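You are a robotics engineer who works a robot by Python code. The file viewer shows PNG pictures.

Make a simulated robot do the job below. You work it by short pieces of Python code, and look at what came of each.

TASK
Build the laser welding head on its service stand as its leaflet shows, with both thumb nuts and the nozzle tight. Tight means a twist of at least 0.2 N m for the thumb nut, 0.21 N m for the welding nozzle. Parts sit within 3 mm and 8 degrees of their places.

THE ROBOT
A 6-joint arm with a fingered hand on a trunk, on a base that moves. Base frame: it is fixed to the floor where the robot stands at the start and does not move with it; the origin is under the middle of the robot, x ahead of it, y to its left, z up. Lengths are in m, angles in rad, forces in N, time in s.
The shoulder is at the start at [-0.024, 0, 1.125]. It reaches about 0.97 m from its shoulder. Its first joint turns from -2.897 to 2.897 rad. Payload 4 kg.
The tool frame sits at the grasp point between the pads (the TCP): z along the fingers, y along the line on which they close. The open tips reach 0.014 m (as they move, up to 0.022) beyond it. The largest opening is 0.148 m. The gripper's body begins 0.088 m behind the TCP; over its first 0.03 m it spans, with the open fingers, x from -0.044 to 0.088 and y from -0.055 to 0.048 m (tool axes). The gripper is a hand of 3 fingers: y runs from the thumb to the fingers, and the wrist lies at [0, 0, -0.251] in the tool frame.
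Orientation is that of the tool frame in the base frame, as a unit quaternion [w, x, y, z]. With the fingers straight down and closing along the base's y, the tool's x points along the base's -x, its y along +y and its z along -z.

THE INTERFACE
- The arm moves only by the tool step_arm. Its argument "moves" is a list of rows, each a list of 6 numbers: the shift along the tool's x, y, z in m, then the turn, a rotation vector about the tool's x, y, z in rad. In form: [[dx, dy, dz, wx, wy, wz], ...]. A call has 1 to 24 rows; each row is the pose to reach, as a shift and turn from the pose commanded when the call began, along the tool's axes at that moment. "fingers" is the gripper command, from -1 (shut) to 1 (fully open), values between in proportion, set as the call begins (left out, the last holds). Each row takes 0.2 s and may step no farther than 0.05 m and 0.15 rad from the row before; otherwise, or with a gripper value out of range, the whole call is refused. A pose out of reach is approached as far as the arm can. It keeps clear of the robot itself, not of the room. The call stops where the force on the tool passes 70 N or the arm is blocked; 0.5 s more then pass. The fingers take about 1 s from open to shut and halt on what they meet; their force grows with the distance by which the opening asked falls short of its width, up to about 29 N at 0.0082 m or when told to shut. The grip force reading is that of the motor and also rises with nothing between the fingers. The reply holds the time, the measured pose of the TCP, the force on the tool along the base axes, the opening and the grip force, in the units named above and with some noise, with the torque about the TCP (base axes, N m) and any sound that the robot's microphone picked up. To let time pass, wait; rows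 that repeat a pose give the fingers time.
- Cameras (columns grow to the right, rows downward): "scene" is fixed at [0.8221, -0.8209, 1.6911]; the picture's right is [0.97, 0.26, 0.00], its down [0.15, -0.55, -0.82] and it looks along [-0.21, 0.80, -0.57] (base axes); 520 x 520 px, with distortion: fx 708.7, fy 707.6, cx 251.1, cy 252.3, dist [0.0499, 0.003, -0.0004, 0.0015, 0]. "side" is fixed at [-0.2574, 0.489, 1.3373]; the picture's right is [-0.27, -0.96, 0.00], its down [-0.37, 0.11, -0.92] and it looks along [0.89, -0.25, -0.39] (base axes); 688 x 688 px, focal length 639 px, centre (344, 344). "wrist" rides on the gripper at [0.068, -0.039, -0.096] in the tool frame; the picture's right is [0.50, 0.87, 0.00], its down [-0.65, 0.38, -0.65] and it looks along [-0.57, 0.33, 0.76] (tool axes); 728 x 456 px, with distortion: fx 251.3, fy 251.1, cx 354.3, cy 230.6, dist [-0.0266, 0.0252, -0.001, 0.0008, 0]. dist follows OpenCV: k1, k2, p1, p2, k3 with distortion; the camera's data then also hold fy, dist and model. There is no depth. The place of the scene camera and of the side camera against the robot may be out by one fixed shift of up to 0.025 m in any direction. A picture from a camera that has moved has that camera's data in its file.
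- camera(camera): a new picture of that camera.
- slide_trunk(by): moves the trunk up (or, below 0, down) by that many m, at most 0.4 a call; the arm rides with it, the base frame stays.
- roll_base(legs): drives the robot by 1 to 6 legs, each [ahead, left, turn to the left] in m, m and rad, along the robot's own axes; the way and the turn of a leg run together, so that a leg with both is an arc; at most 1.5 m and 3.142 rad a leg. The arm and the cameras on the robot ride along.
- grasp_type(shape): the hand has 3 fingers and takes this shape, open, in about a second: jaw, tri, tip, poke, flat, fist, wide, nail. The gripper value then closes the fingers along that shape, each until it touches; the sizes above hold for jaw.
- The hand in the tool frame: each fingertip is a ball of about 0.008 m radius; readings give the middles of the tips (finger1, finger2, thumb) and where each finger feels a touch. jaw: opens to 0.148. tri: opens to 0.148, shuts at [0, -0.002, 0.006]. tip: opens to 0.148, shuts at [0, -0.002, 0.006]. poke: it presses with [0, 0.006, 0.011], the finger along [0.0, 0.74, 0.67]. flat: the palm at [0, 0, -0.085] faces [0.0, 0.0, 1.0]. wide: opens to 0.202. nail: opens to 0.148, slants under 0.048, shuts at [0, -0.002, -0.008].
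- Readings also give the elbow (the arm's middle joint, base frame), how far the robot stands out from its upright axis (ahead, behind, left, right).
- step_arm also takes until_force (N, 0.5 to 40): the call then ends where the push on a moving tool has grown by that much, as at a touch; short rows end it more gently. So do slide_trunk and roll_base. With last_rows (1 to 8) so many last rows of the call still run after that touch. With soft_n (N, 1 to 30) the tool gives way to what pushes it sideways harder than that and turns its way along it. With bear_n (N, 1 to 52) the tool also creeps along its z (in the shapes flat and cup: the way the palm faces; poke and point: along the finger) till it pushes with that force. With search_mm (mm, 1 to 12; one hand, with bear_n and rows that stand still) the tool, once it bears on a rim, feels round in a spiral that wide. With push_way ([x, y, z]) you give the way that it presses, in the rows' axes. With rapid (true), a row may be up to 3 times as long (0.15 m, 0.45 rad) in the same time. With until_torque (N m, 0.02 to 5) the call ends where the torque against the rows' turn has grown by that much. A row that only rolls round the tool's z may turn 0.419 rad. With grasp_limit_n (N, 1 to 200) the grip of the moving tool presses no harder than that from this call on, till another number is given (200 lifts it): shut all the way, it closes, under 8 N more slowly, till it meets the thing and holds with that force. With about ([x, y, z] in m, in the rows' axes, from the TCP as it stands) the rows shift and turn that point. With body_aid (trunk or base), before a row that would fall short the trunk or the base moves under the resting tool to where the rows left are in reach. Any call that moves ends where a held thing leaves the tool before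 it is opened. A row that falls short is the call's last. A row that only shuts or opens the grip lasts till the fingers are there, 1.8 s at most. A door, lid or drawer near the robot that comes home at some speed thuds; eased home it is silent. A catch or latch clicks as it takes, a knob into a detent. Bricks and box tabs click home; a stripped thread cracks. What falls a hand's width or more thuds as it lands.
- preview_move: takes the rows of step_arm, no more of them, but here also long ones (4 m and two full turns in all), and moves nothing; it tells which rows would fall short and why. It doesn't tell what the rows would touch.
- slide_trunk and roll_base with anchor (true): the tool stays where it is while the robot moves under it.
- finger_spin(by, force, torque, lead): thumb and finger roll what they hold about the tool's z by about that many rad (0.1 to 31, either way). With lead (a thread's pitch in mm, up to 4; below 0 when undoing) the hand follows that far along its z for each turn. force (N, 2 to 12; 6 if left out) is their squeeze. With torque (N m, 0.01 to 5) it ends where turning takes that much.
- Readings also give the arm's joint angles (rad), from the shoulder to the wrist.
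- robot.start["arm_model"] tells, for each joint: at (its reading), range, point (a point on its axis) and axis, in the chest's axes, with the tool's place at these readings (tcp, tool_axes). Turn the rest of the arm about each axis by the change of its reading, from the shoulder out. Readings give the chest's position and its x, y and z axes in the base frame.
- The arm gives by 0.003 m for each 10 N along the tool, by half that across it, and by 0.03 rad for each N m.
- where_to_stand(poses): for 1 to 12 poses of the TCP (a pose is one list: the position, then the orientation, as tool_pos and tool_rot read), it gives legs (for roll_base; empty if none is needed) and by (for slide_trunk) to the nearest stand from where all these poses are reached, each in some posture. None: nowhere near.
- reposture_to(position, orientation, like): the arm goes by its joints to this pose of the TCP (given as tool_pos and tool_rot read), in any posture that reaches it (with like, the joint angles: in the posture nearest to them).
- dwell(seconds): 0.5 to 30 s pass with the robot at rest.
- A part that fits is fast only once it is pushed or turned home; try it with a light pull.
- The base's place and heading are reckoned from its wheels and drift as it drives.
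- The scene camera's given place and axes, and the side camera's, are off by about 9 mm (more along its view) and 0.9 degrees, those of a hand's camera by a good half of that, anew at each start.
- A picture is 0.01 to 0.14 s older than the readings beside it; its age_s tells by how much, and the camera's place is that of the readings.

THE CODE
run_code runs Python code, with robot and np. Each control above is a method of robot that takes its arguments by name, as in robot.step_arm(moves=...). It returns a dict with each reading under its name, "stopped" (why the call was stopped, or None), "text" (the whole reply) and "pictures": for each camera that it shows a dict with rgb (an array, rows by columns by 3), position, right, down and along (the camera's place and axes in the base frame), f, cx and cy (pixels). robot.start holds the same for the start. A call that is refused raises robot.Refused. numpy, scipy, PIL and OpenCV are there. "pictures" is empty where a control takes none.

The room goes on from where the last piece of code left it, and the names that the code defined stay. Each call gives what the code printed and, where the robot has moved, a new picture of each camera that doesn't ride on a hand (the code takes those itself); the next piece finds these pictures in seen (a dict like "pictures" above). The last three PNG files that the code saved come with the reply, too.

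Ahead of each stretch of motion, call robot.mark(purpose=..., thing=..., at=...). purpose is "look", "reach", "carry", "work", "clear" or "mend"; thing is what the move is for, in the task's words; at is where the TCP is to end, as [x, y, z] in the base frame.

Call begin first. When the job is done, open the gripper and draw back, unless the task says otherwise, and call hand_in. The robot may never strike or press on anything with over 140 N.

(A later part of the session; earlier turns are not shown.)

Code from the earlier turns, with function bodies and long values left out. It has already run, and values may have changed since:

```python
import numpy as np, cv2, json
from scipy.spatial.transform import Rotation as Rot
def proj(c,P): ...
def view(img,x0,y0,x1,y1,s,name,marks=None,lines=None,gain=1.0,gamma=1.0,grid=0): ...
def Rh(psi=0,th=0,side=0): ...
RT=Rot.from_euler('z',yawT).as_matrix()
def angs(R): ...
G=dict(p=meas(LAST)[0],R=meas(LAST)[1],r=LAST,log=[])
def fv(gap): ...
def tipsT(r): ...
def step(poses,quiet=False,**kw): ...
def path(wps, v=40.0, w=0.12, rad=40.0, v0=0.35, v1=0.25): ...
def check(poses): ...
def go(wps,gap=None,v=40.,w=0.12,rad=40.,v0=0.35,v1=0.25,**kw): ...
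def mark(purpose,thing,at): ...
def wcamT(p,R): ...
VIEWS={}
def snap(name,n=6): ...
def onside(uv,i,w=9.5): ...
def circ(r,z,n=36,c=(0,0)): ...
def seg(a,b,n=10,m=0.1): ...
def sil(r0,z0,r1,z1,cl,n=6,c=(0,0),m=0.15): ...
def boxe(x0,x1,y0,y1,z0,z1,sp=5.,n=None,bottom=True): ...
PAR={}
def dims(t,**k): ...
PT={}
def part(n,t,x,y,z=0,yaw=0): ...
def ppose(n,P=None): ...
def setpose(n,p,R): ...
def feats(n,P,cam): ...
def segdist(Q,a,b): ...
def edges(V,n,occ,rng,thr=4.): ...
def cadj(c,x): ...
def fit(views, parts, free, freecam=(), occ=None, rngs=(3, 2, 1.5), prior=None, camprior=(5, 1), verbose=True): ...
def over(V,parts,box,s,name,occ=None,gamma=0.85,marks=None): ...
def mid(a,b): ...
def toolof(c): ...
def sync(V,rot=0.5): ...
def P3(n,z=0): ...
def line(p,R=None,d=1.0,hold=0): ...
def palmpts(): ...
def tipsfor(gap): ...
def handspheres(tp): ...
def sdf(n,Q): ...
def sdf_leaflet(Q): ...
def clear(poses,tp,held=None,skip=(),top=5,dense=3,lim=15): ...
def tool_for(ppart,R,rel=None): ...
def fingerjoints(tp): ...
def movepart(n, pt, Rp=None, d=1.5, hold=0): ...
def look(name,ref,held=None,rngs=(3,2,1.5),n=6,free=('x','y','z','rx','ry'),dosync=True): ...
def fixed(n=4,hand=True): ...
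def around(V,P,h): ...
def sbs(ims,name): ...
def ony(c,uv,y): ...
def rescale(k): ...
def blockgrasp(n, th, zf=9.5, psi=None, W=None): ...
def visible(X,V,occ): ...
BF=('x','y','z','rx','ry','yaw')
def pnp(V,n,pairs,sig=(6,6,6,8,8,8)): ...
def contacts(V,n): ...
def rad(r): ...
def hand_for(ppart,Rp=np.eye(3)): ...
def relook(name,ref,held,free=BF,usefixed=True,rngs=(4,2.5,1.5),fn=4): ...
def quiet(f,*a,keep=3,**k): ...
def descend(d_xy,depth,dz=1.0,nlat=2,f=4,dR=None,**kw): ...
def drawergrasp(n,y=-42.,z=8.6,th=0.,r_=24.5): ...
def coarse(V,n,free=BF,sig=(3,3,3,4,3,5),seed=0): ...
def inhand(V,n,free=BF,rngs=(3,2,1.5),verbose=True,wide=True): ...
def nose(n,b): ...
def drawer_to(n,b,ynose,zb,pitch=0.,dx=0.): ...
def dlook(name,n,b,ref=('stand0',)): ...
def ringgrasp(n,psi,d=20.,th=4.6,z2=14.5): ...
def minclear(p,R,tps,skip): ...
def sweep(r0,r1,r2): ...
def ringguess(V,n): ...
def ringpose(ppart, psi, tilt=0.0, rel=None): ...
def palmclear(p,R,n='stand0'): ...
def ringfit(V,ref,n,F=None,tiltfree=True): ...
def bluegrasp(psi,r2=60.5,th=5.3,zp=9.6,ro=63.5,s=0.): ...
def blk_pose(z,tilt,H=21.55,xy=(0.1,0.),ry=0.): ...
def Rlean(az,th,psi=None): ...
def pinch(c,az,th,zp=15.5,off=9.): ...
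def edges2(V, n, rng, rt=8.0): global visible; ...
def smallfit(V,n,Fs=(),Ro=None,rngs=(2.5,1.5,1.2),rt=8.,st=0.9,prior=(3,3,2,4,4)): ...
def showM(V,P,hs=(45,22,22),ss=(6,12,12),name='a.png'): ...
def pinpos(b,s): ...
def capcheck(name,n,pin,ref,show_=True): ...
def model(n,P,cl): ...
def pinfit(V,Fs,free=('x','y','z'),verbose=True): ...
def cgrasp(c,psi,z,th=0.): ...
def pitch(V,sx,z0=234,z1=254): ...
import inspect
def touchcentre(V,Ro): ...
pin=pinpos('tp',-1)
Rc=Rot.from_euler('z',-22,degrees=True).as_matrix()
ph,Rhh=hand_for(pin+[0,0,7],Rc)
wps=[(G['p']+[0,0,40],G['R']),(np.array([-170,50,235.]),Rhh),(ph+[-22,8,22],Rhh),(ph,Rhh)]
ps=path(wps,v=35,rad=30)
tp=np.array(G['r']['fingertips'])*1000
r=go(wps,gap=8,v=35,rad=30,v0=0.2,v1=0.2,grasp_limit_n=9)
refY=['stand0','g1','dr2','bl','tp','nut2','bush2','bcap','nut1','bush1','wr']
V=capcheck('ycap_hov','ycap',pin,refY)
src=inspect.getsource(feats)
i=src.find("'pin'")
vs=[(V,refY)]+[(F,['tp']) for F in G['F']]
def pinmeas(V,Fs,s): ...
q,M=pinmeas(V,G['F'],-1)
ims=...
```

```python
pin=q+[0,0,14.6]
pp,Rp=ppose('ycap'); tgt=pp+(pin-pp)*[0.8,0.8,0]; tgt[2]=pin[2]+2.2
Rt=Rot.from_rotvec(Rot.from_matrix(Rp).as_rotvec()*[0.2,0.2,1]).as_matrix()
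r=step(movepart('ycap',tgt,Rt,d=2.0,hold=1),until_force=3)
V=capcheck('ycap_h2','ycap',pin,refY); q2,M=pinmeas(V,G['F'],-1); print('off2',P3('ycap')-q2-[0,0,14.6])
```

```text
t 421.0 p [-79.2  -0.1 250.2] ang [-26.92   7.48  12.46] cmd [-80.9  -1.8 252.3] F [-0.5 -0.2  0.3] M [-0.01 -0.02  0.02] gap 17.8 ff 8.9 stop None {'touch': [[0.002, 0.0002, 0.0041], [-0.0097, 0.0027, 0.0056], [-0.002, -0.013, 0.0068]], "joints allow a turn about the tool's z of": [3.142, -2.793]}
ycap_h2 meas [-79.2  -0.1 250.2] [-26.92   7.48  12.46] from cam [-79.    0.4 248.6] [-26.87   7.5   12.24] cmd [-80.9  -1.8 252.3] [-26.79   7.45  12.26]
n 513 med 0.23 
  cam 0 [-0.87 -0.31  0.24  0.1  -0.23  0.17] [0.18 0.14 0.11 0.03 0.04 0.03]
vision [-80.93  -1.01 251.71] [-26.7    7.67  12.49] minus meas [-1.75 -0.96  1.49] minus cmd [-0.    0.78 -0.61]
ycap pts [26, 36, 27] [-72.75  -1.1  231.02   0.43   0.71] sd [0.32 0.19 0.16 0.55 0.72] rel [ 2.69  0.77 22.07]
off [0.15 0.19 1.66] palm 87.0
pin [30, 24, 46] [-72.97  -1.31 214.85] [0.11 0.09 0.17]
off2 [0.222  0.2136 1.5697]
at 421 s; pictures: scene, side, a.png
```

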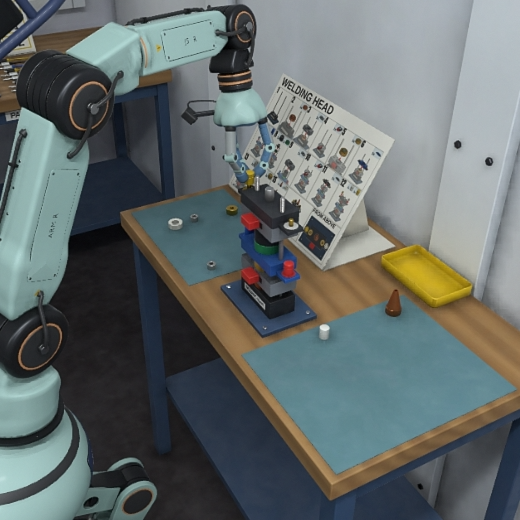

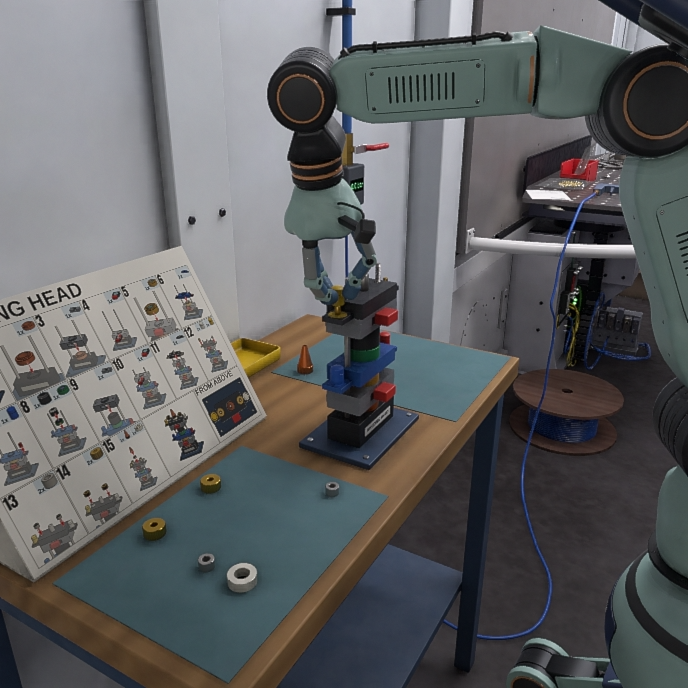

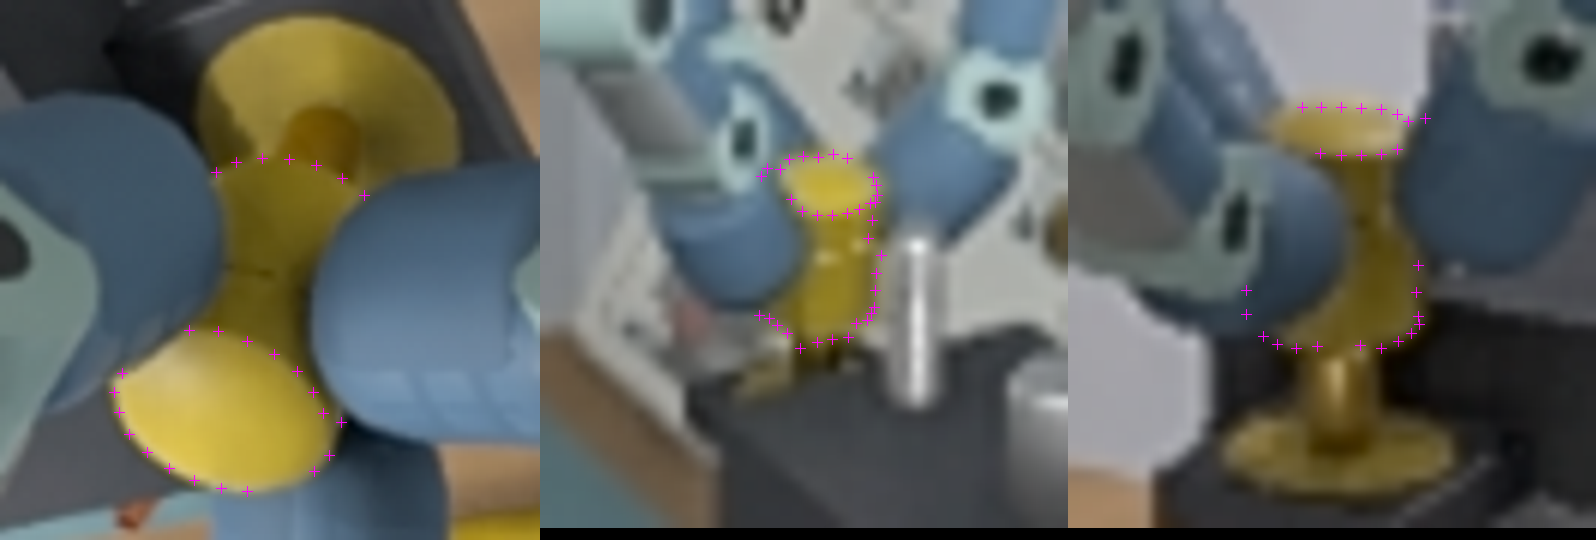

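```python
r=descend([0,0],16,dz=1.0,nlat=1,f=3.0); print(rad(r))
V=capcheck('ycap_d','ycap',pin,refY); contacts(V,'ycap')
```

```text
t 425.3 p [-81.4   1.5 236.4] ang [-27.03   7.6   12.5 ] cmd [-81.4   1.5 236.4] F [1.2 0.4 1. ] M [ 0.02 -0.04  0.  ] gap 15.7 ff 8.6 stop stopped in row 17: the force on the tool changed by as much as was asked; the commanded pose now lies on the row's line, as far along as the tool got {'touch': [None, [-0.0103, 0.0028, 0.0068], [-0.0007, -0.0119, 0.0045]], "joints allow a turn about the tool's z of": [3.142, -2.793], 'stopped in row 17': "the force on the tool changed by as much as was asked; the commanded pose now lies on the row's line, as far along as the tool got"}
[[6.3, -0.4, 0.9], [12.5, 1.3, 5.4], [13.7, -0.2, 4.3]]
ycap_d meas [-81.4   1.5 236.4] [-27.03   7.6   12.5 ] from cam [-80.6  -0.2 235.5] [-26.95   7.58  12.27] cmd [-81.4   1.5 236.4] [-27.03   7.6   12.5 ]
n 489 med 0.22 
  cam 0 [-0.31 -3.01  1.45  0.13 -0.07  0.32] [0.19 0.13 0.11 0.03 0.04 0.03]
vision [-81.8   -1.33 237.89] [-26.71   7.74  12.43] minus meas [-0.41 -2.88  1.47] minus cmd [-0.41 -2.88  1.47]
ycap pts [14, 13, 19] [-73.94  -1.88 218.98  -1.67  -1.5 ] sd [0.71 0.49 0.39 1.42 1.45] rel [ 3.02  0.43 20.26]
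off [ -1.04  -0.59 -10.39] palm 73.9
tips in part [[-12.1, -5.6, 16.8], [-3.6, 10.2, 15.9], [5.2, -10.0, 16.1]] touch [None, [-2.1, 8.0, 14.5], [4.0, -8.5, 15.9]]
at 425 s; pictures: scene, side, a.png
```

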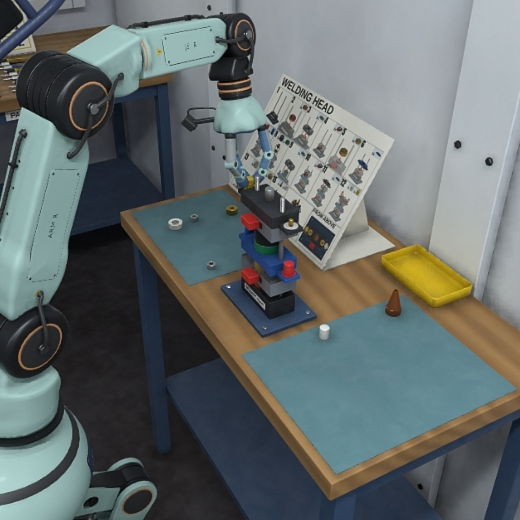

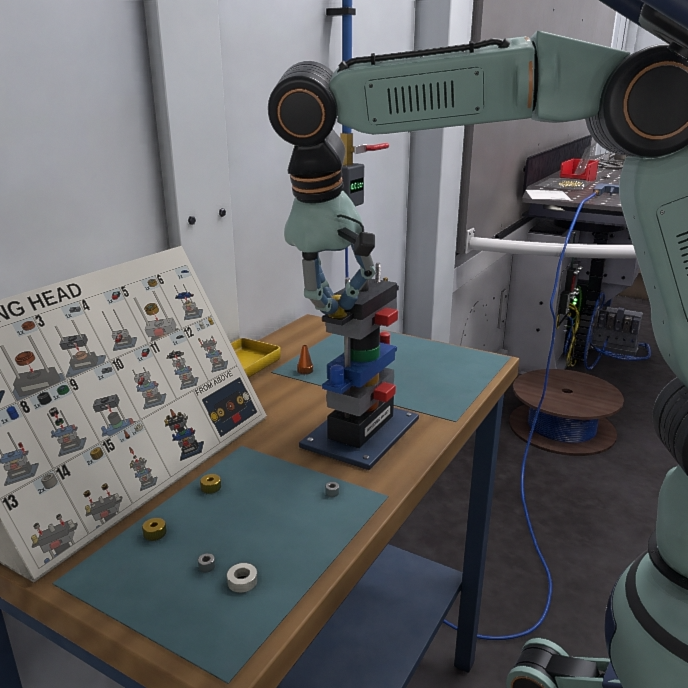

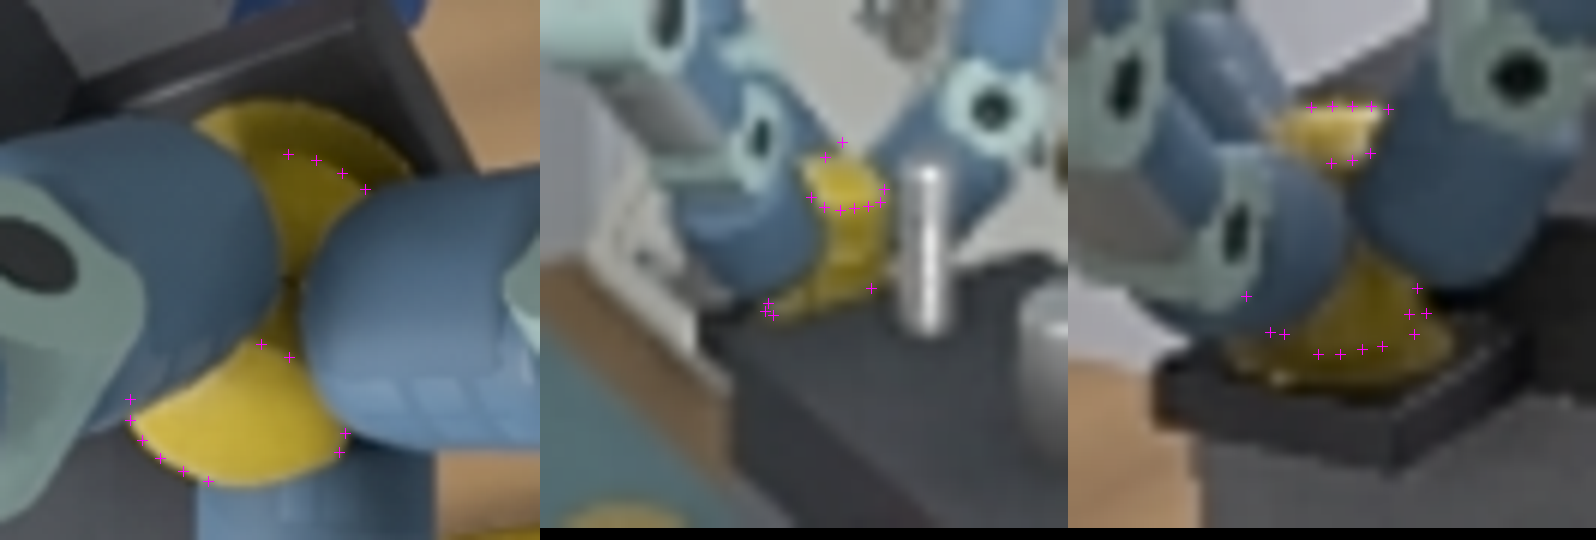

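```python
mark('work','yellow cap',G['p']+[0,0,-5])
p0=G['p'].copy(); R=G['R']
ps=[(p0,R)]*2+[(p0+[0,0,-k*0.75],R) for k in range(1,11)]
r=step(ps,fingers=-1,grasp_limit_n=14,until_force=10); print(rad(r)); print(r['text'][-400:])
V=capcheck('ycap_p','ycap',pin,refY); contacts(V,'ycap')
```

```text
t 427.9 p [-81.2  -0.9 230.4] ang [-27.03   7.64  12.39] cmd [-81.8  -1.3 230.4] F [-4.   0.2  6. ] M [ 0.04 -0.04 -0.01] gap 14.6 ff 14.2 stop None {'touch': [[-0.0002, 0.0007, 0.0079], [-0.0095, 0.0034, 0.0124], [-0.0036, -0.0109, 0.0082]], "joints allow a turn about the tool's z of": [3.142, -2.793]}
[[3.6, -0.4, -0.6], [11.8, -3.8, 4.9], [11.9, 0.6, 4.4]]
 0.065, 0.0, 1.442, -0.328, 1.522, -0.152]
elbow: [0.3256, 0.0117, 1.3043]
joints allow a turn about the tool's z of: [3.142, -2.793]
trunk travel left (down, up): [-0.105, 0.212]
robot x, y, heading: [0.2701, -0.0781, 0.743]
stands out: [0.479, 0.318, 0.341, 0.26]
chest position: [0.2215, -0.1197, 0.9606]
chest axes: [[0.7192, 0.6613, -0.2134], [-0.6769, 0.7361, -0.0003], [0.1569, 0.1446, 0.977]]
ycap_p meas [-81.2  -0.9 230.4] [-27.03   7.64  12.39] from cam [-80.8   0.3 229.6] [-26.84   7.69  12.33] cmd [-81.8  -1.3 230.4] [-26.86   7.67  12.42]
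n 481 med 0.26 
  cam 0 [-0.94 -1.65  1.95  0.13 -0.2   0.15] [0.22 0.14 0.1  0.03 0.04 0.03]
vision [-82.32  -2.24 232.53] [-26.77   7.89  12.51] minus meas [-1.1  -1.39  2.1 ] minus cmd [-0.52 -0.91  2.13]
ycap pts [8, 19, 16] [-74.87  -4.38 213.98 -14.64  -3.7 ] sd [0.64 0.47 0.31 1.48 2.19] rel [ 3.44 -1.16 19.78]
off [ -1.97  -3.09 -15.39] palm 68.9
tips in part [[-8.0, -6.6, 18.7], [-7.0, 8.3, 18.0], [4.8, -10.7, 13.0]] touch [[-4.6, -1.7, 11.6], [-1.0, 8.3, 10.5], [6.7, -5.8, 10.8]]
at 428 s; pictures: scene, side, a.png
```

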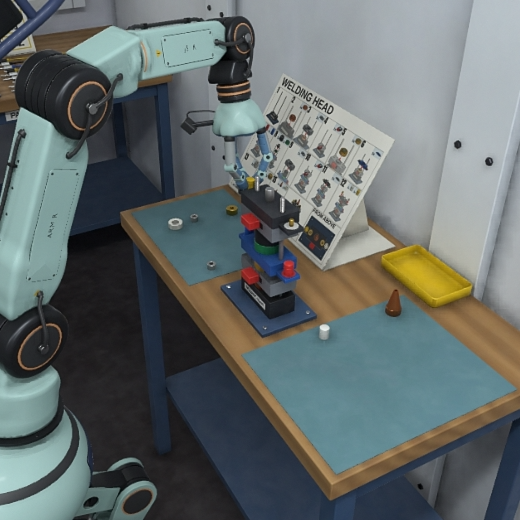

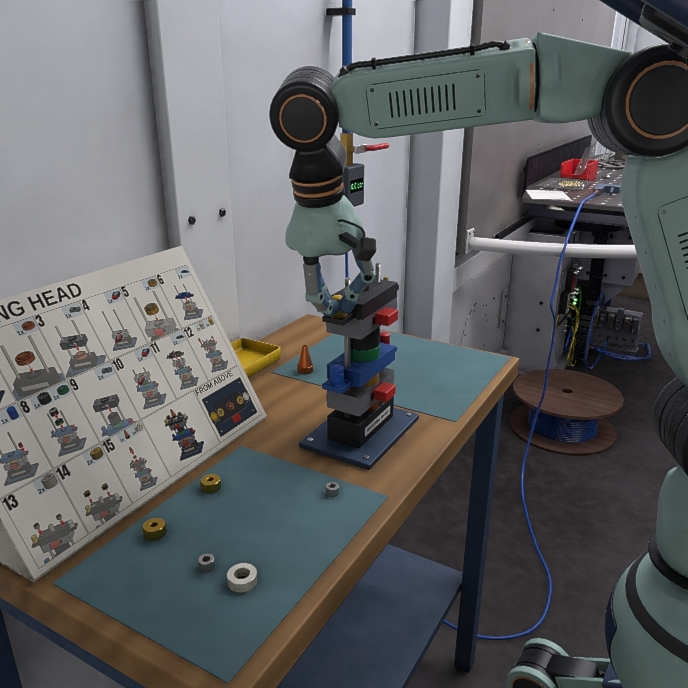

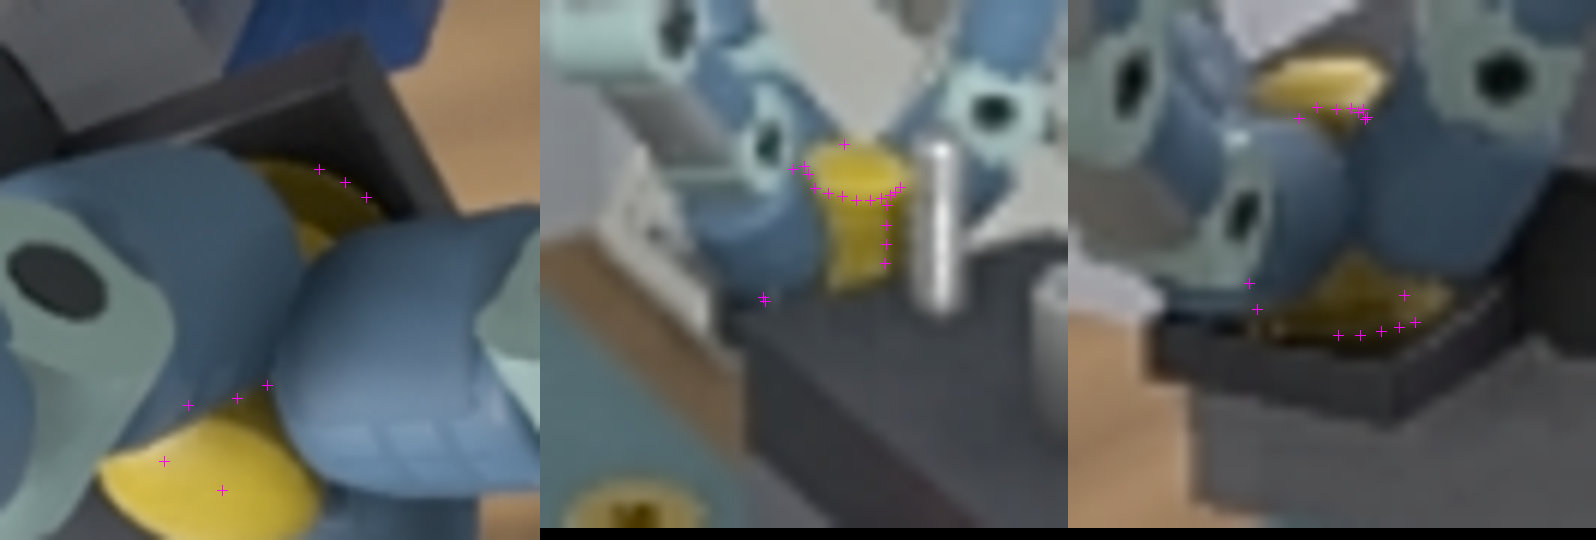

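```python
for p,R,rr in G['log']:
    if 'snap' in rr['text'].lower() or 'sound' in rr['text'].lower() or 'click' in rr['text'].lower(): print(rr['t'],p.round(1),(np.array(rr['force'])@RT).round(1),rr['stopped'],{k:v for k,v in rr.items() if 'sound' in k or 'heard' in k})
def capz(V,n,pin,zs=np.arange(214,223,0.5)):
    # height of the cap's top rim in the wrist and fixed pictures
    ims=[]
    for W,h,s in zip([V]+G['F'],(45,16,16),(6,16,16)):
        c=np.r_[pin[:2],0]; L=[]
        a=np.linspace(0,2*np.pi,40)
        for z in (216.2+21.8,):
            L.append(proj(W['cam'],c+np.c_[8.9*np.cos(a),8.9*np.sin(a),np.full(40,z)]))
        ims.append(view(W['img'],*around(W,c+[0,0,234],h),s,None,gamma=0.8,lines=L))
    sbs(ims,'a.png')
capz(V,'ycap',pin)
```

```text
208.6 [-82.3  -4.4 128. ] [-1.3  1.3  8.9] None {'heard': 'snap'}
240.3 [ 81.4   4.9 127. ] [ 1.3 -2.1 12.7] None {'heard': 'snap'}
at 428 s; pictures: a.png
```

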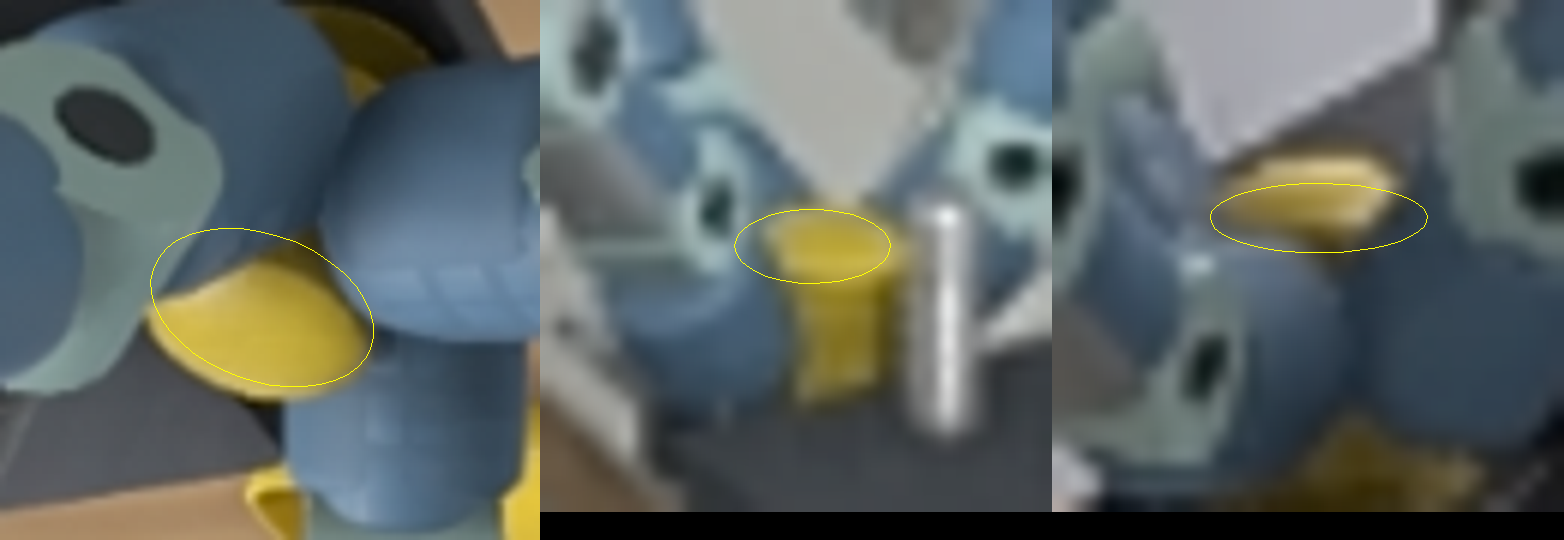

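```python
p0=G['p'].copy(); R=G['R']
ps=[(p0+[-1.6*min(1,k/2),-0.4*min(1,k/2),-k*0.7],R) for k in range(1,7)]
r=step(ps,grasp_limit_n=18,until_force=8); print(rad(r))
V=look('ycap_p2',refY); G['F']=fixed(6); capz(V,'ycap',pin)
```

```text
t 429.3 p [-81.9  -0.7 228.4] ang [-27.03   7.86  12.49] cmd [-83.9  -2.6 228.3] F [ 2.7  0.8 11.7] M [ 0.05 -0.2  -0.02] gap 14.7 ff 17.8 stop None {'touch': [[-0.0011, 0.0006, 0.0081], [-0.0095, 0.0036, 0.0129], [-0.0026, -0.0127, 0.0096]], "joints allow a turn about the tool's z of": [3.142, -2.793]}
[[2.6, 0.1, -1.5], [11.8, -3.8, 4.9], [11.9, 0.6, 4.4]]
ycap_p2 meas [-81.9  -0.7 228.4] [-27.03   7.86  12.49] from cam [-81.6  -0.3 228.1] [-27.03   7.99  12.39] cmd [-83.9  -2.6 228.3] [-26.84   7.78  12.45]
n 464 med 0.25 
  cam 0 [ 1.09  0.05  1.1  -0.05  0.18  0.14] [0.22 0.16 0.1  0.03 0.05 0.03]
vision [-82.37  -1.67 229.17] [-26.82   7.75  12.3 ] minus meas [-0.44 -0.95  0.75] minus cmd [1.55 0.96 0.85]
at 429 s; pictures: scene, side, a.png
```

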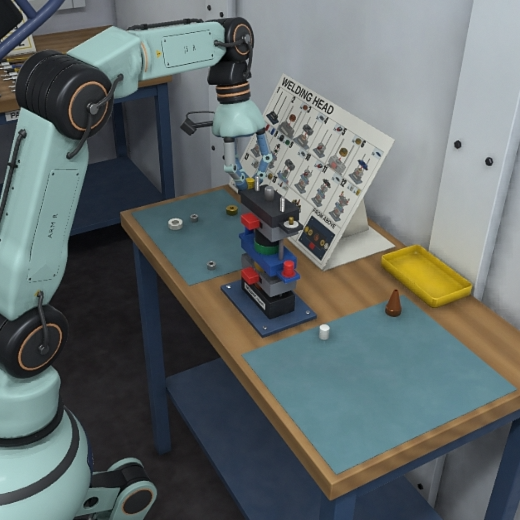

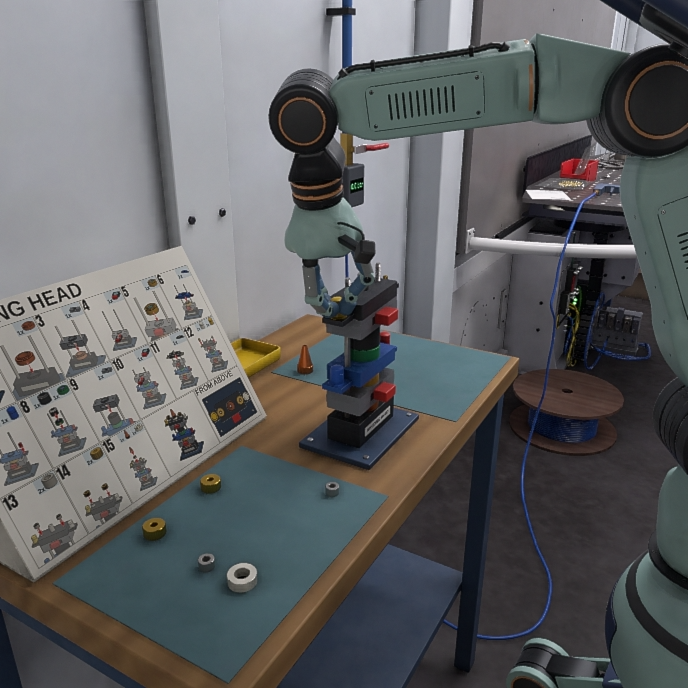

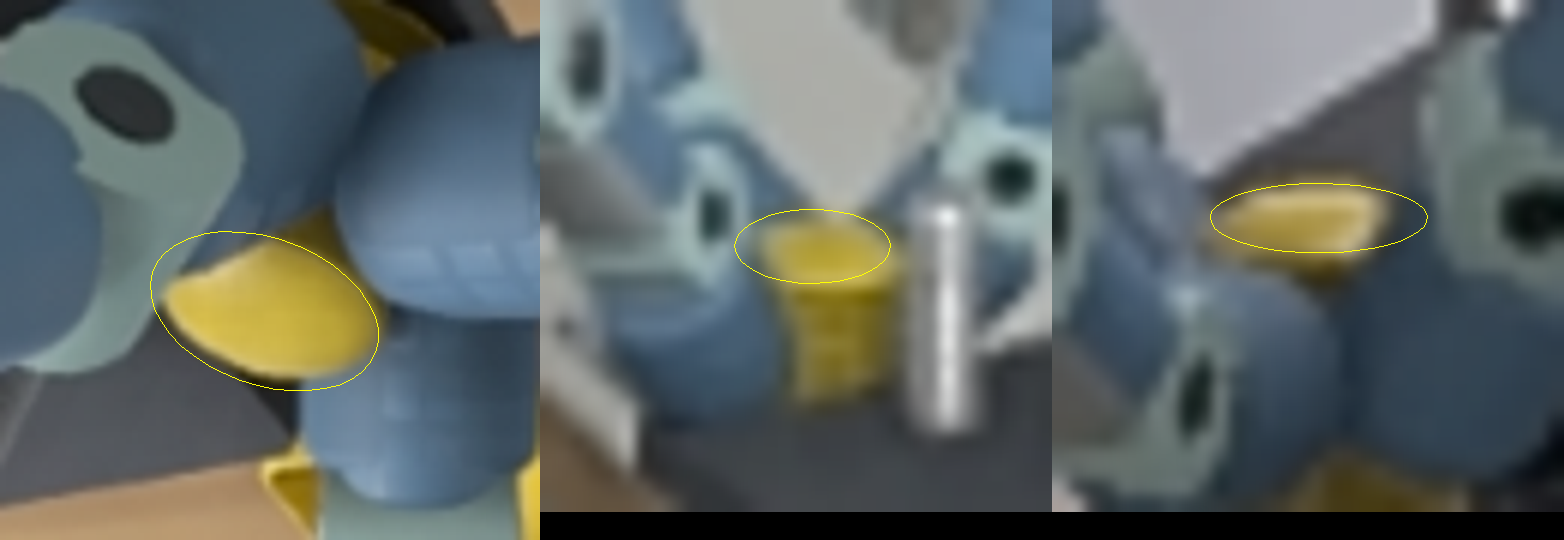

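```python
setpose('ycap',[-72.6,-0.8,215.8],Rot.from_euler('xy',[-3,2],degrees=True).as_matrix())
V['r']=dict(V['r']); tch=V['r'].pop('touch')
smallfit(V,'ycap',G['F'],prior=(0.5,0.5,2,5,5),rngs=(2,1.5,1.2)); showM(V,P3('ycap')+[0,0,15],hs=(45,16,16),ss=(6,16,16))
V['r']['touch']=tch; contacts(V,'ycap')
pp,Rp=ppose('ycap'); print('top',pp+Rp@[0,0,21.8])
```

```text
ycap pts [22, 28, 29] [-72.69  -1.65 215.26  -3.02   0.45] sd [0.27 0.37 0.16 0.87 0.61] rel [ 5.43  2.4  15.88]
tips in part [[-12.7, -0.8, 14.6], [-6.7, 11.8, 10.5], [-2.8, -10.8, 10.3]] touch [[-7.2, 0.9, 6.2], [-0.7, 8.3, 3.5], [1.5, -9.4, 6.2]]
top [-72.5165  -0.4976 237.0242]
at 429 s; pictures: a.png
```

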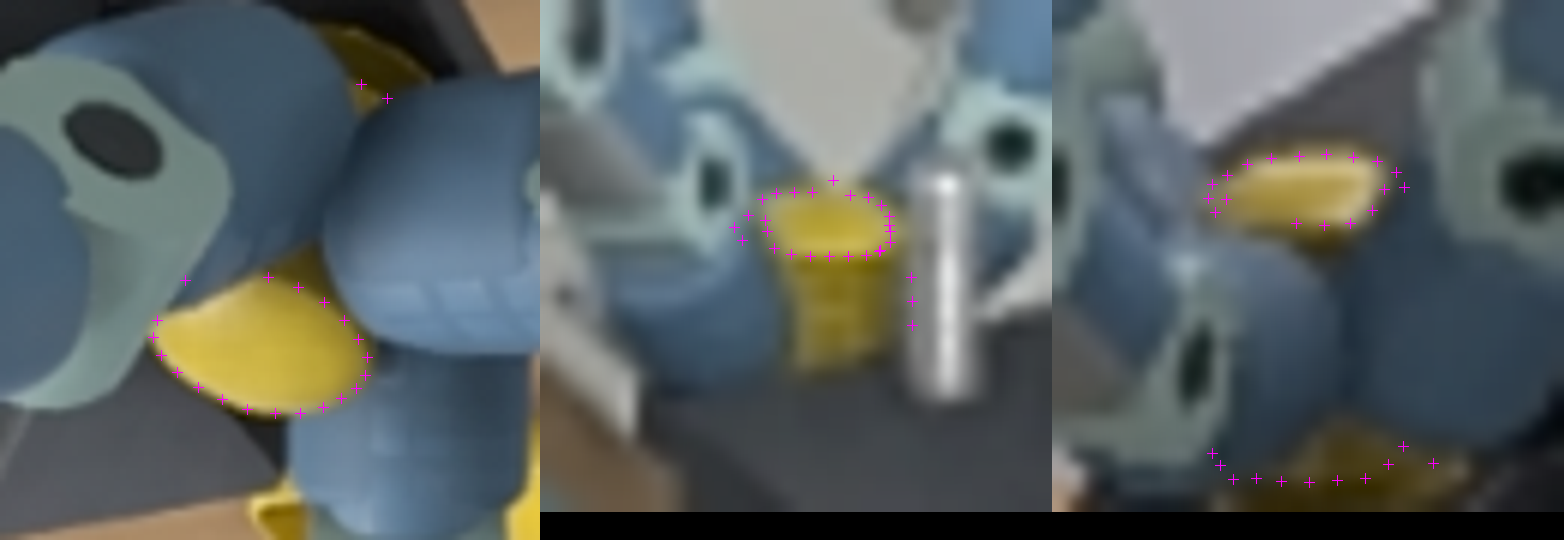

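```python
p0=G['p'].copy(); R=G['R']
ps=[(p0+[0.4*min(1,k/2),-0.4*min(1,k/2),-k*0.6],R) for k in range(1,5)]; ps+=[ps[-1]]*2
r=step(ps,grasp_limit_n=24,until_force=10); print(rad(r))
V=look('ycap_p3',refY); G['F']=fixed(6); capz(V,'ycap',pin)
```

```text
t 430.8 p [-83.5  -1.9 226.2] ang [-27.03   7.49  12.45] cmd [-83.5  -1.9 226.2] F [-2.5 -2.2  0.9] M [-0.01 -0.01 -0.03] gap 13.1 ff 23.6 stop stopped in row 5: the force on the tool changed by as much as was asked; the commanded pose now lies on the row's line, as far along as the tool got {"joints allow a turn about the tool's z of": [3.142, -2.793], 'stopped in row 5': "the force on the tool changed by as much as was asked; the commanded pose now lies on the row's line, as far along as the tool got"}
[[-0.1, -2.5, -2.1], [3.1, -6.8, 1.6], [8.9, 0.3, 2.5]]
ycap_p3 meas [-83.5  -1.9 226.2] [-27.03   7.49  12.45] from cam [-82.8  -1.2 224.3] [-26.92   7.42  12.36] cmd [-83.5  -1.9 226.2] [-27.03   7.49  12.45]
n 462 med 0.25 
  cam 0 [-0.55 -1.78  0.97  0.07  0.08  0.26] [0.25 0.17 0.13 0.03 0.05 0.03]
vision [-84.29  -3.18 226.8 ] [-26.75   7.49  12.32] minus meas [-0.82 -1.31  0.58] minus cmd [-0.82 -1.31  0.58]
at 431 s; pictures: scene, side, a.png
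```

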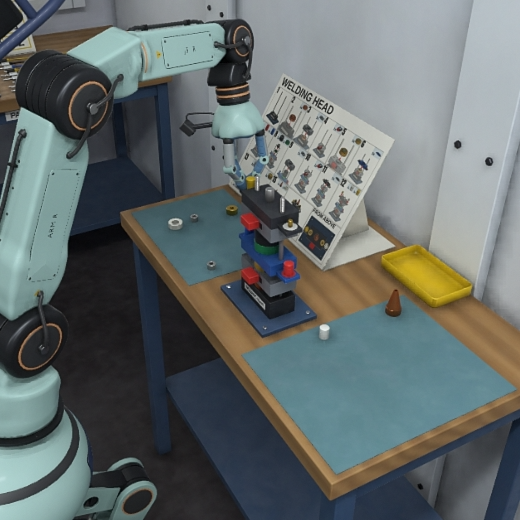

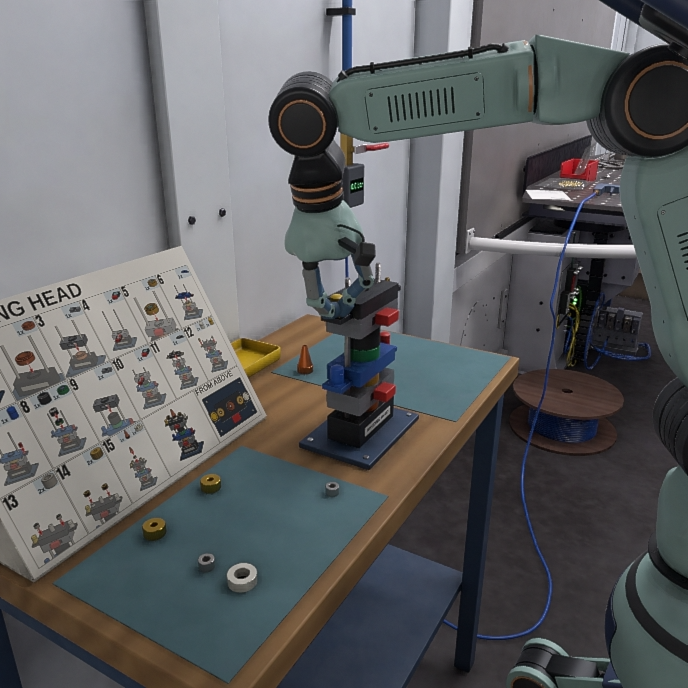

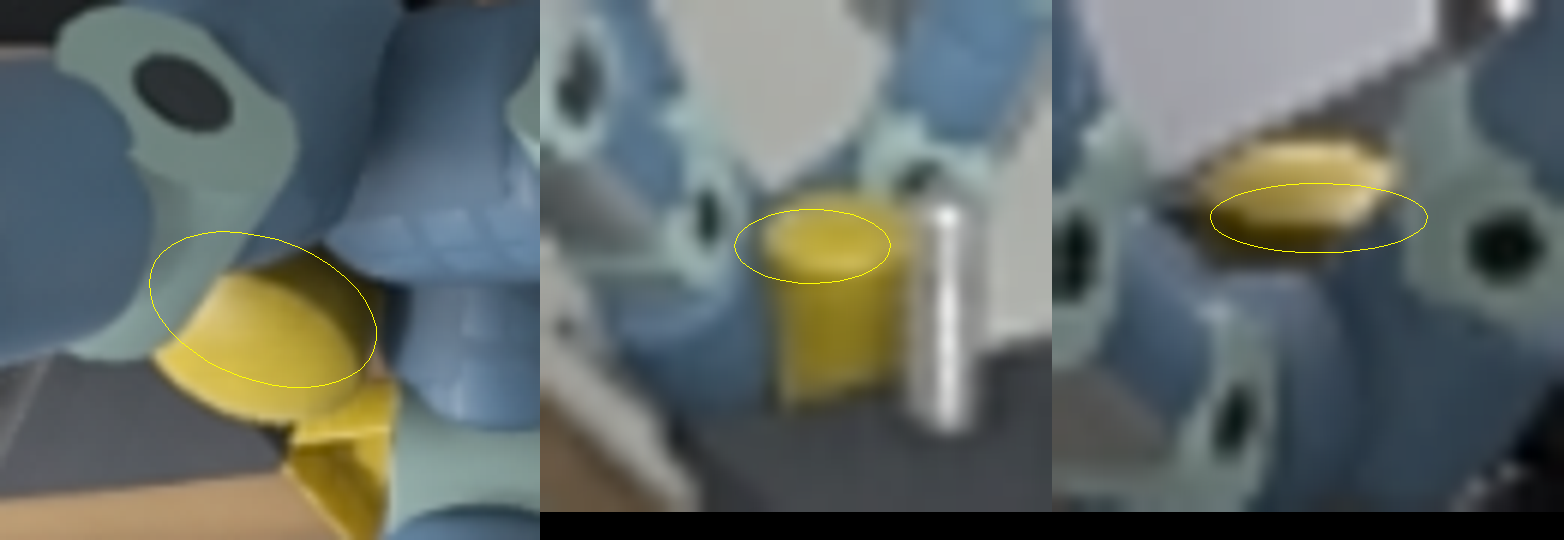

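```python
G.pop('rel',None)
sv={k:PAR[k] for k in PAR if k.startswith('tp.')}
for nm in ('ycap_p','ycap_p2','ycap_p3'):
    W=VIEWS[nm]; PAR.update(sv)
    fit([(W,refY)]+([(F,['tp']) for F in G['F']] if nm=='ycap_p3' else []),None,['tp.'+a for a in BF],freecam=[0],rngs=(3,2,1.5),camprior=(2,0.4))
print(P3('tp'))
ims=[view(F['img'],*around(F,[0,0,225],h),s,None,gamma=0.7) for F,h,s in zip(G['F'],(55,65),(6,5))]; sbs(ims,'a.png')
over(V,['tp','g1'],(200,80,560,380),3,'b.png')
```

```text
n 488 med 0.23 tp.x=0.17(0.41) tp.y=0.02(0.56) tp.z=207.54(0.68) tp.rx=0.38(0.73) tp.ry=-0.45(0.59) tp.yaw=1.08(0.41)
  cam 0 [ 0.2  -0.52 -0.19  0.1   0.02  0.03] [0.27 0.18 0.13 0.04 0.06 0.03]
n 467 med 0.22 tp.x=0.43(0.42) tp.y=0.51(0.65) tp.z=207.00(0.77) tp.rx=0.06(0.83) tp.ry=-1.66(0.63) tp.yaw=1.14(0.48)
  cam 0 [-0.22 -0.23 -0.05  0.04 -0.05  0.01] [0.29 0.19 0.11 0.04 0.06 0.03]
n 743 med 0.19 tp.x=0.38(0.23) tp.y=-0.02(0.15) tp.z=207.98(0.12) tp.rx=-0.06(0.26) tp.ry=-0.15(0.14) tp.yaw=-1.11(0.14)
  cam 0 [-0.67 -0.27  0.2   0.04 -0.14  0.02] [0.23 0.15 0.12 0.03 0.05 0.03]
[  0.3818  -0.0241 207.9791]
at 431 s; pictures: a.png, b.png
```

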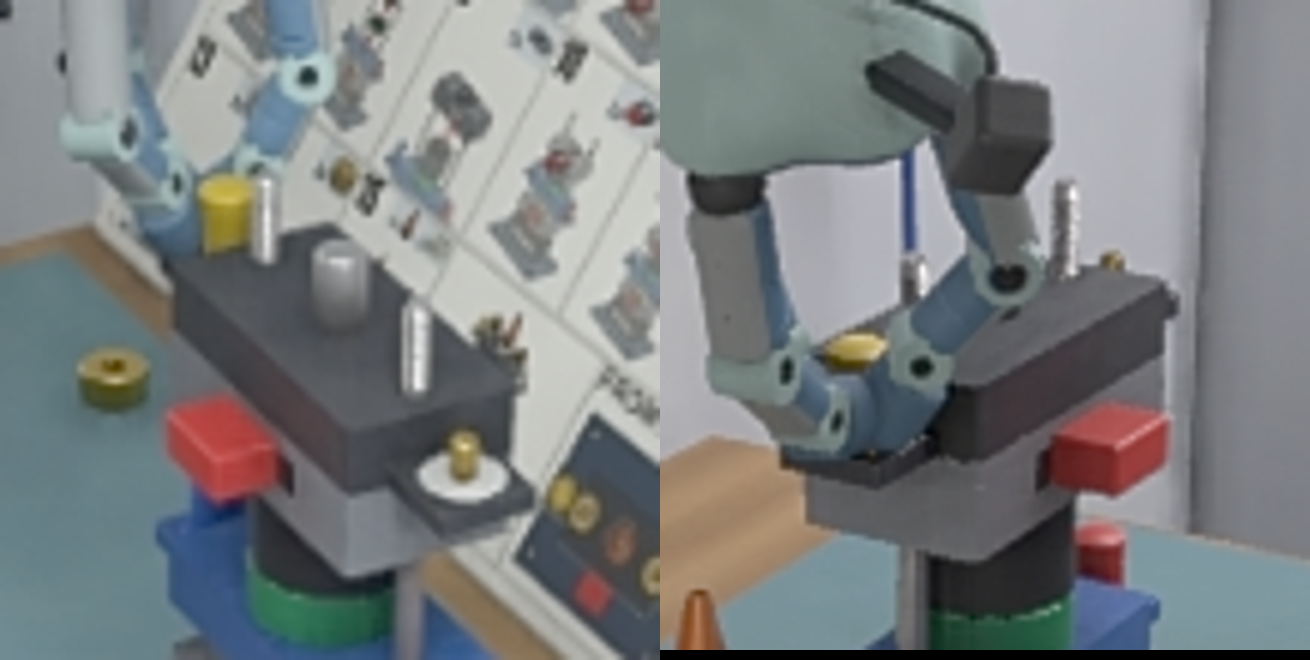

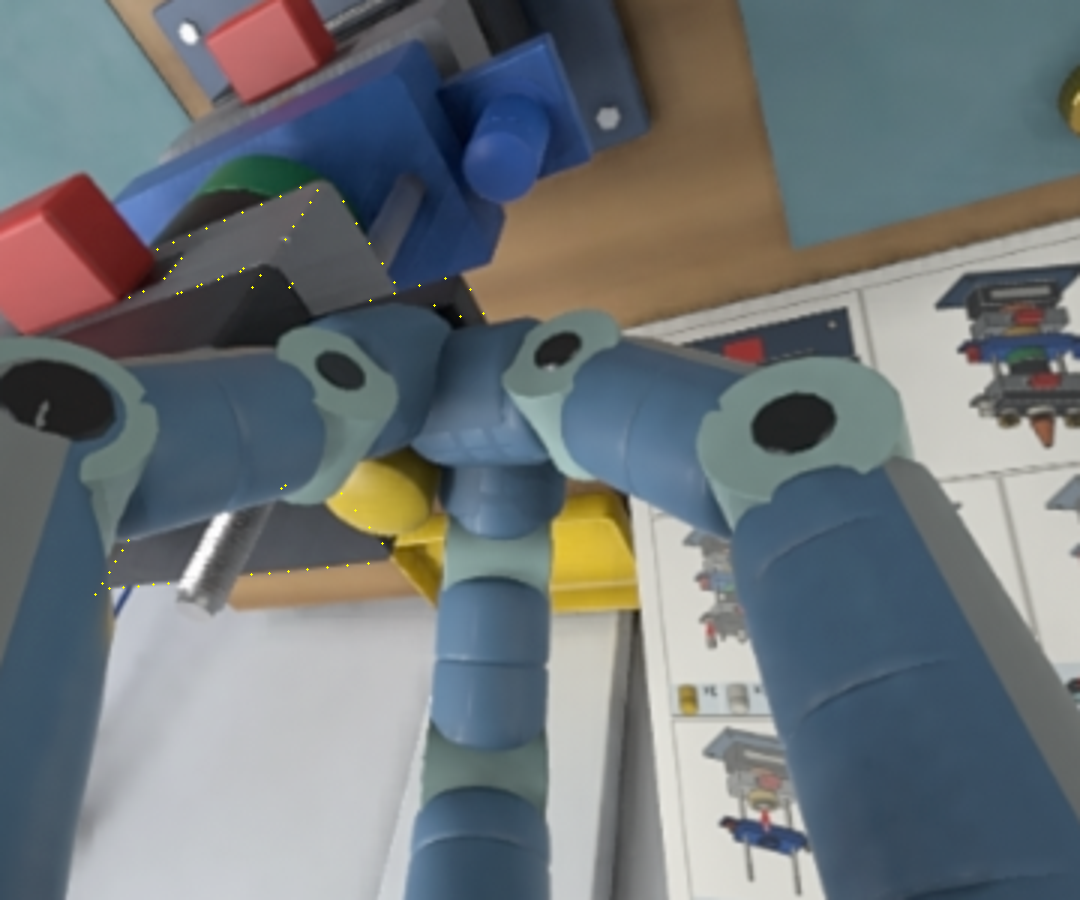

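```python
PAR['tp.rx']=PAR['tp.ry']=0.
pin=pinpos('tp',-1); setpose('ycap',np.r_[pin[:2],218.3],np.eye(3)); print(pin)
p0=G['p'].copy(); R0=G['R']; Ru=Rh(-27,0)
pt=np.r_[pin[:2],240.1+14+3]
wps=[(p0+[-9,-3,3],R0),(np.array([p0[0]-8,p0[1]-2,258.]),Rh(-27,3,4)),(pt+[0,0,1],Ru)]
ps=path(wps,v=9,w=0.06,rad=8,v0=0.5,v1=0.4); print(len(ps),clear(ps[1:],1,top=6))
mark('mend','yellow cap',pt+[0,0,-8])
r=step(ps,fingers=fv(1),grasp_limit_n=200); print(rad(r))
V=look('ycap_t',refY); G['F']=fixed(6)
V['r']=dict(V['r']); V['r']['touch']=[]
smallfit(V,'ycap',G['F'],prior=(1,1,2,2,2),rngs=(2,1.5,1.2)); showM(V,P3('ycap')+[0,0,15],hs=(45,22,22),ss=(6,12,12)); G.pop('rel')
contacts(V,'ycap')
```

```text
[-71.5612   1.3707 215.2678]
9 d1-ycap -2.5@0; t1-ycap -1.0@0; f1-ycap 2.0@0; t2-tp 3.0@0; d1-tp 3.1@0; t1-tp 3.2@0
 t 431.8 p [-89.8  -2.5 228.4] ang [-26.92   7.55  11.99] cmd [-89.8  -2.5 228.4] F [-1.8  0.9 -0.3] M [-0.01  0.01  0.06] gap 9.6 ff 28.2 stop stopped in row 3: the held thing left the tool; the commanded pose is now the measured one {"joints allow a turn about the tool's z of": [3.142, -2.793], 'stopped in row 3': 'the held thing left the tool; the commanded pose is now the measured one'}
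[[6.4, -2.8, 2.7], [2.7, 0.4, 3.7], [8.9, 0.3, 2.5]]
ycap_t meas [-89.8  -2.5 228.4] [-26.92   7.55  11.99] from cam [-89.4  -2.3 228.5] [-26.88   7.56  12.05] cmd [-89.8  -2.5 228.4] [-26.92   7.55  11.99]
n 475 med 0.26 
  cam 0 [-0.28 -1.7   1.51 -0.01 -0.15  0.23] [0.24 0.16 0.11 0.03 0.05 0.03]
vision [-90.07  -3.96 230.08] [-26.67   7.62  12.15] minus meas [-0.25 -1.44  1.66] minus cmd [-0.25 -1.44  1.66]
ycap pts [16, 28, 14] [-70.32   1.71 217.6    1.82  -1.18] sd [0.33 0.36 0.15 0.93 0.7 ] rel [11.98 11.99 17.06]
tips in part [[-24.9, -8.4, 9.1], [-17.2, -3.1, 9.8], [-14.4, -12.9, 11.7]] touch []
at 432 s; pictures: scene, side, a.png
```

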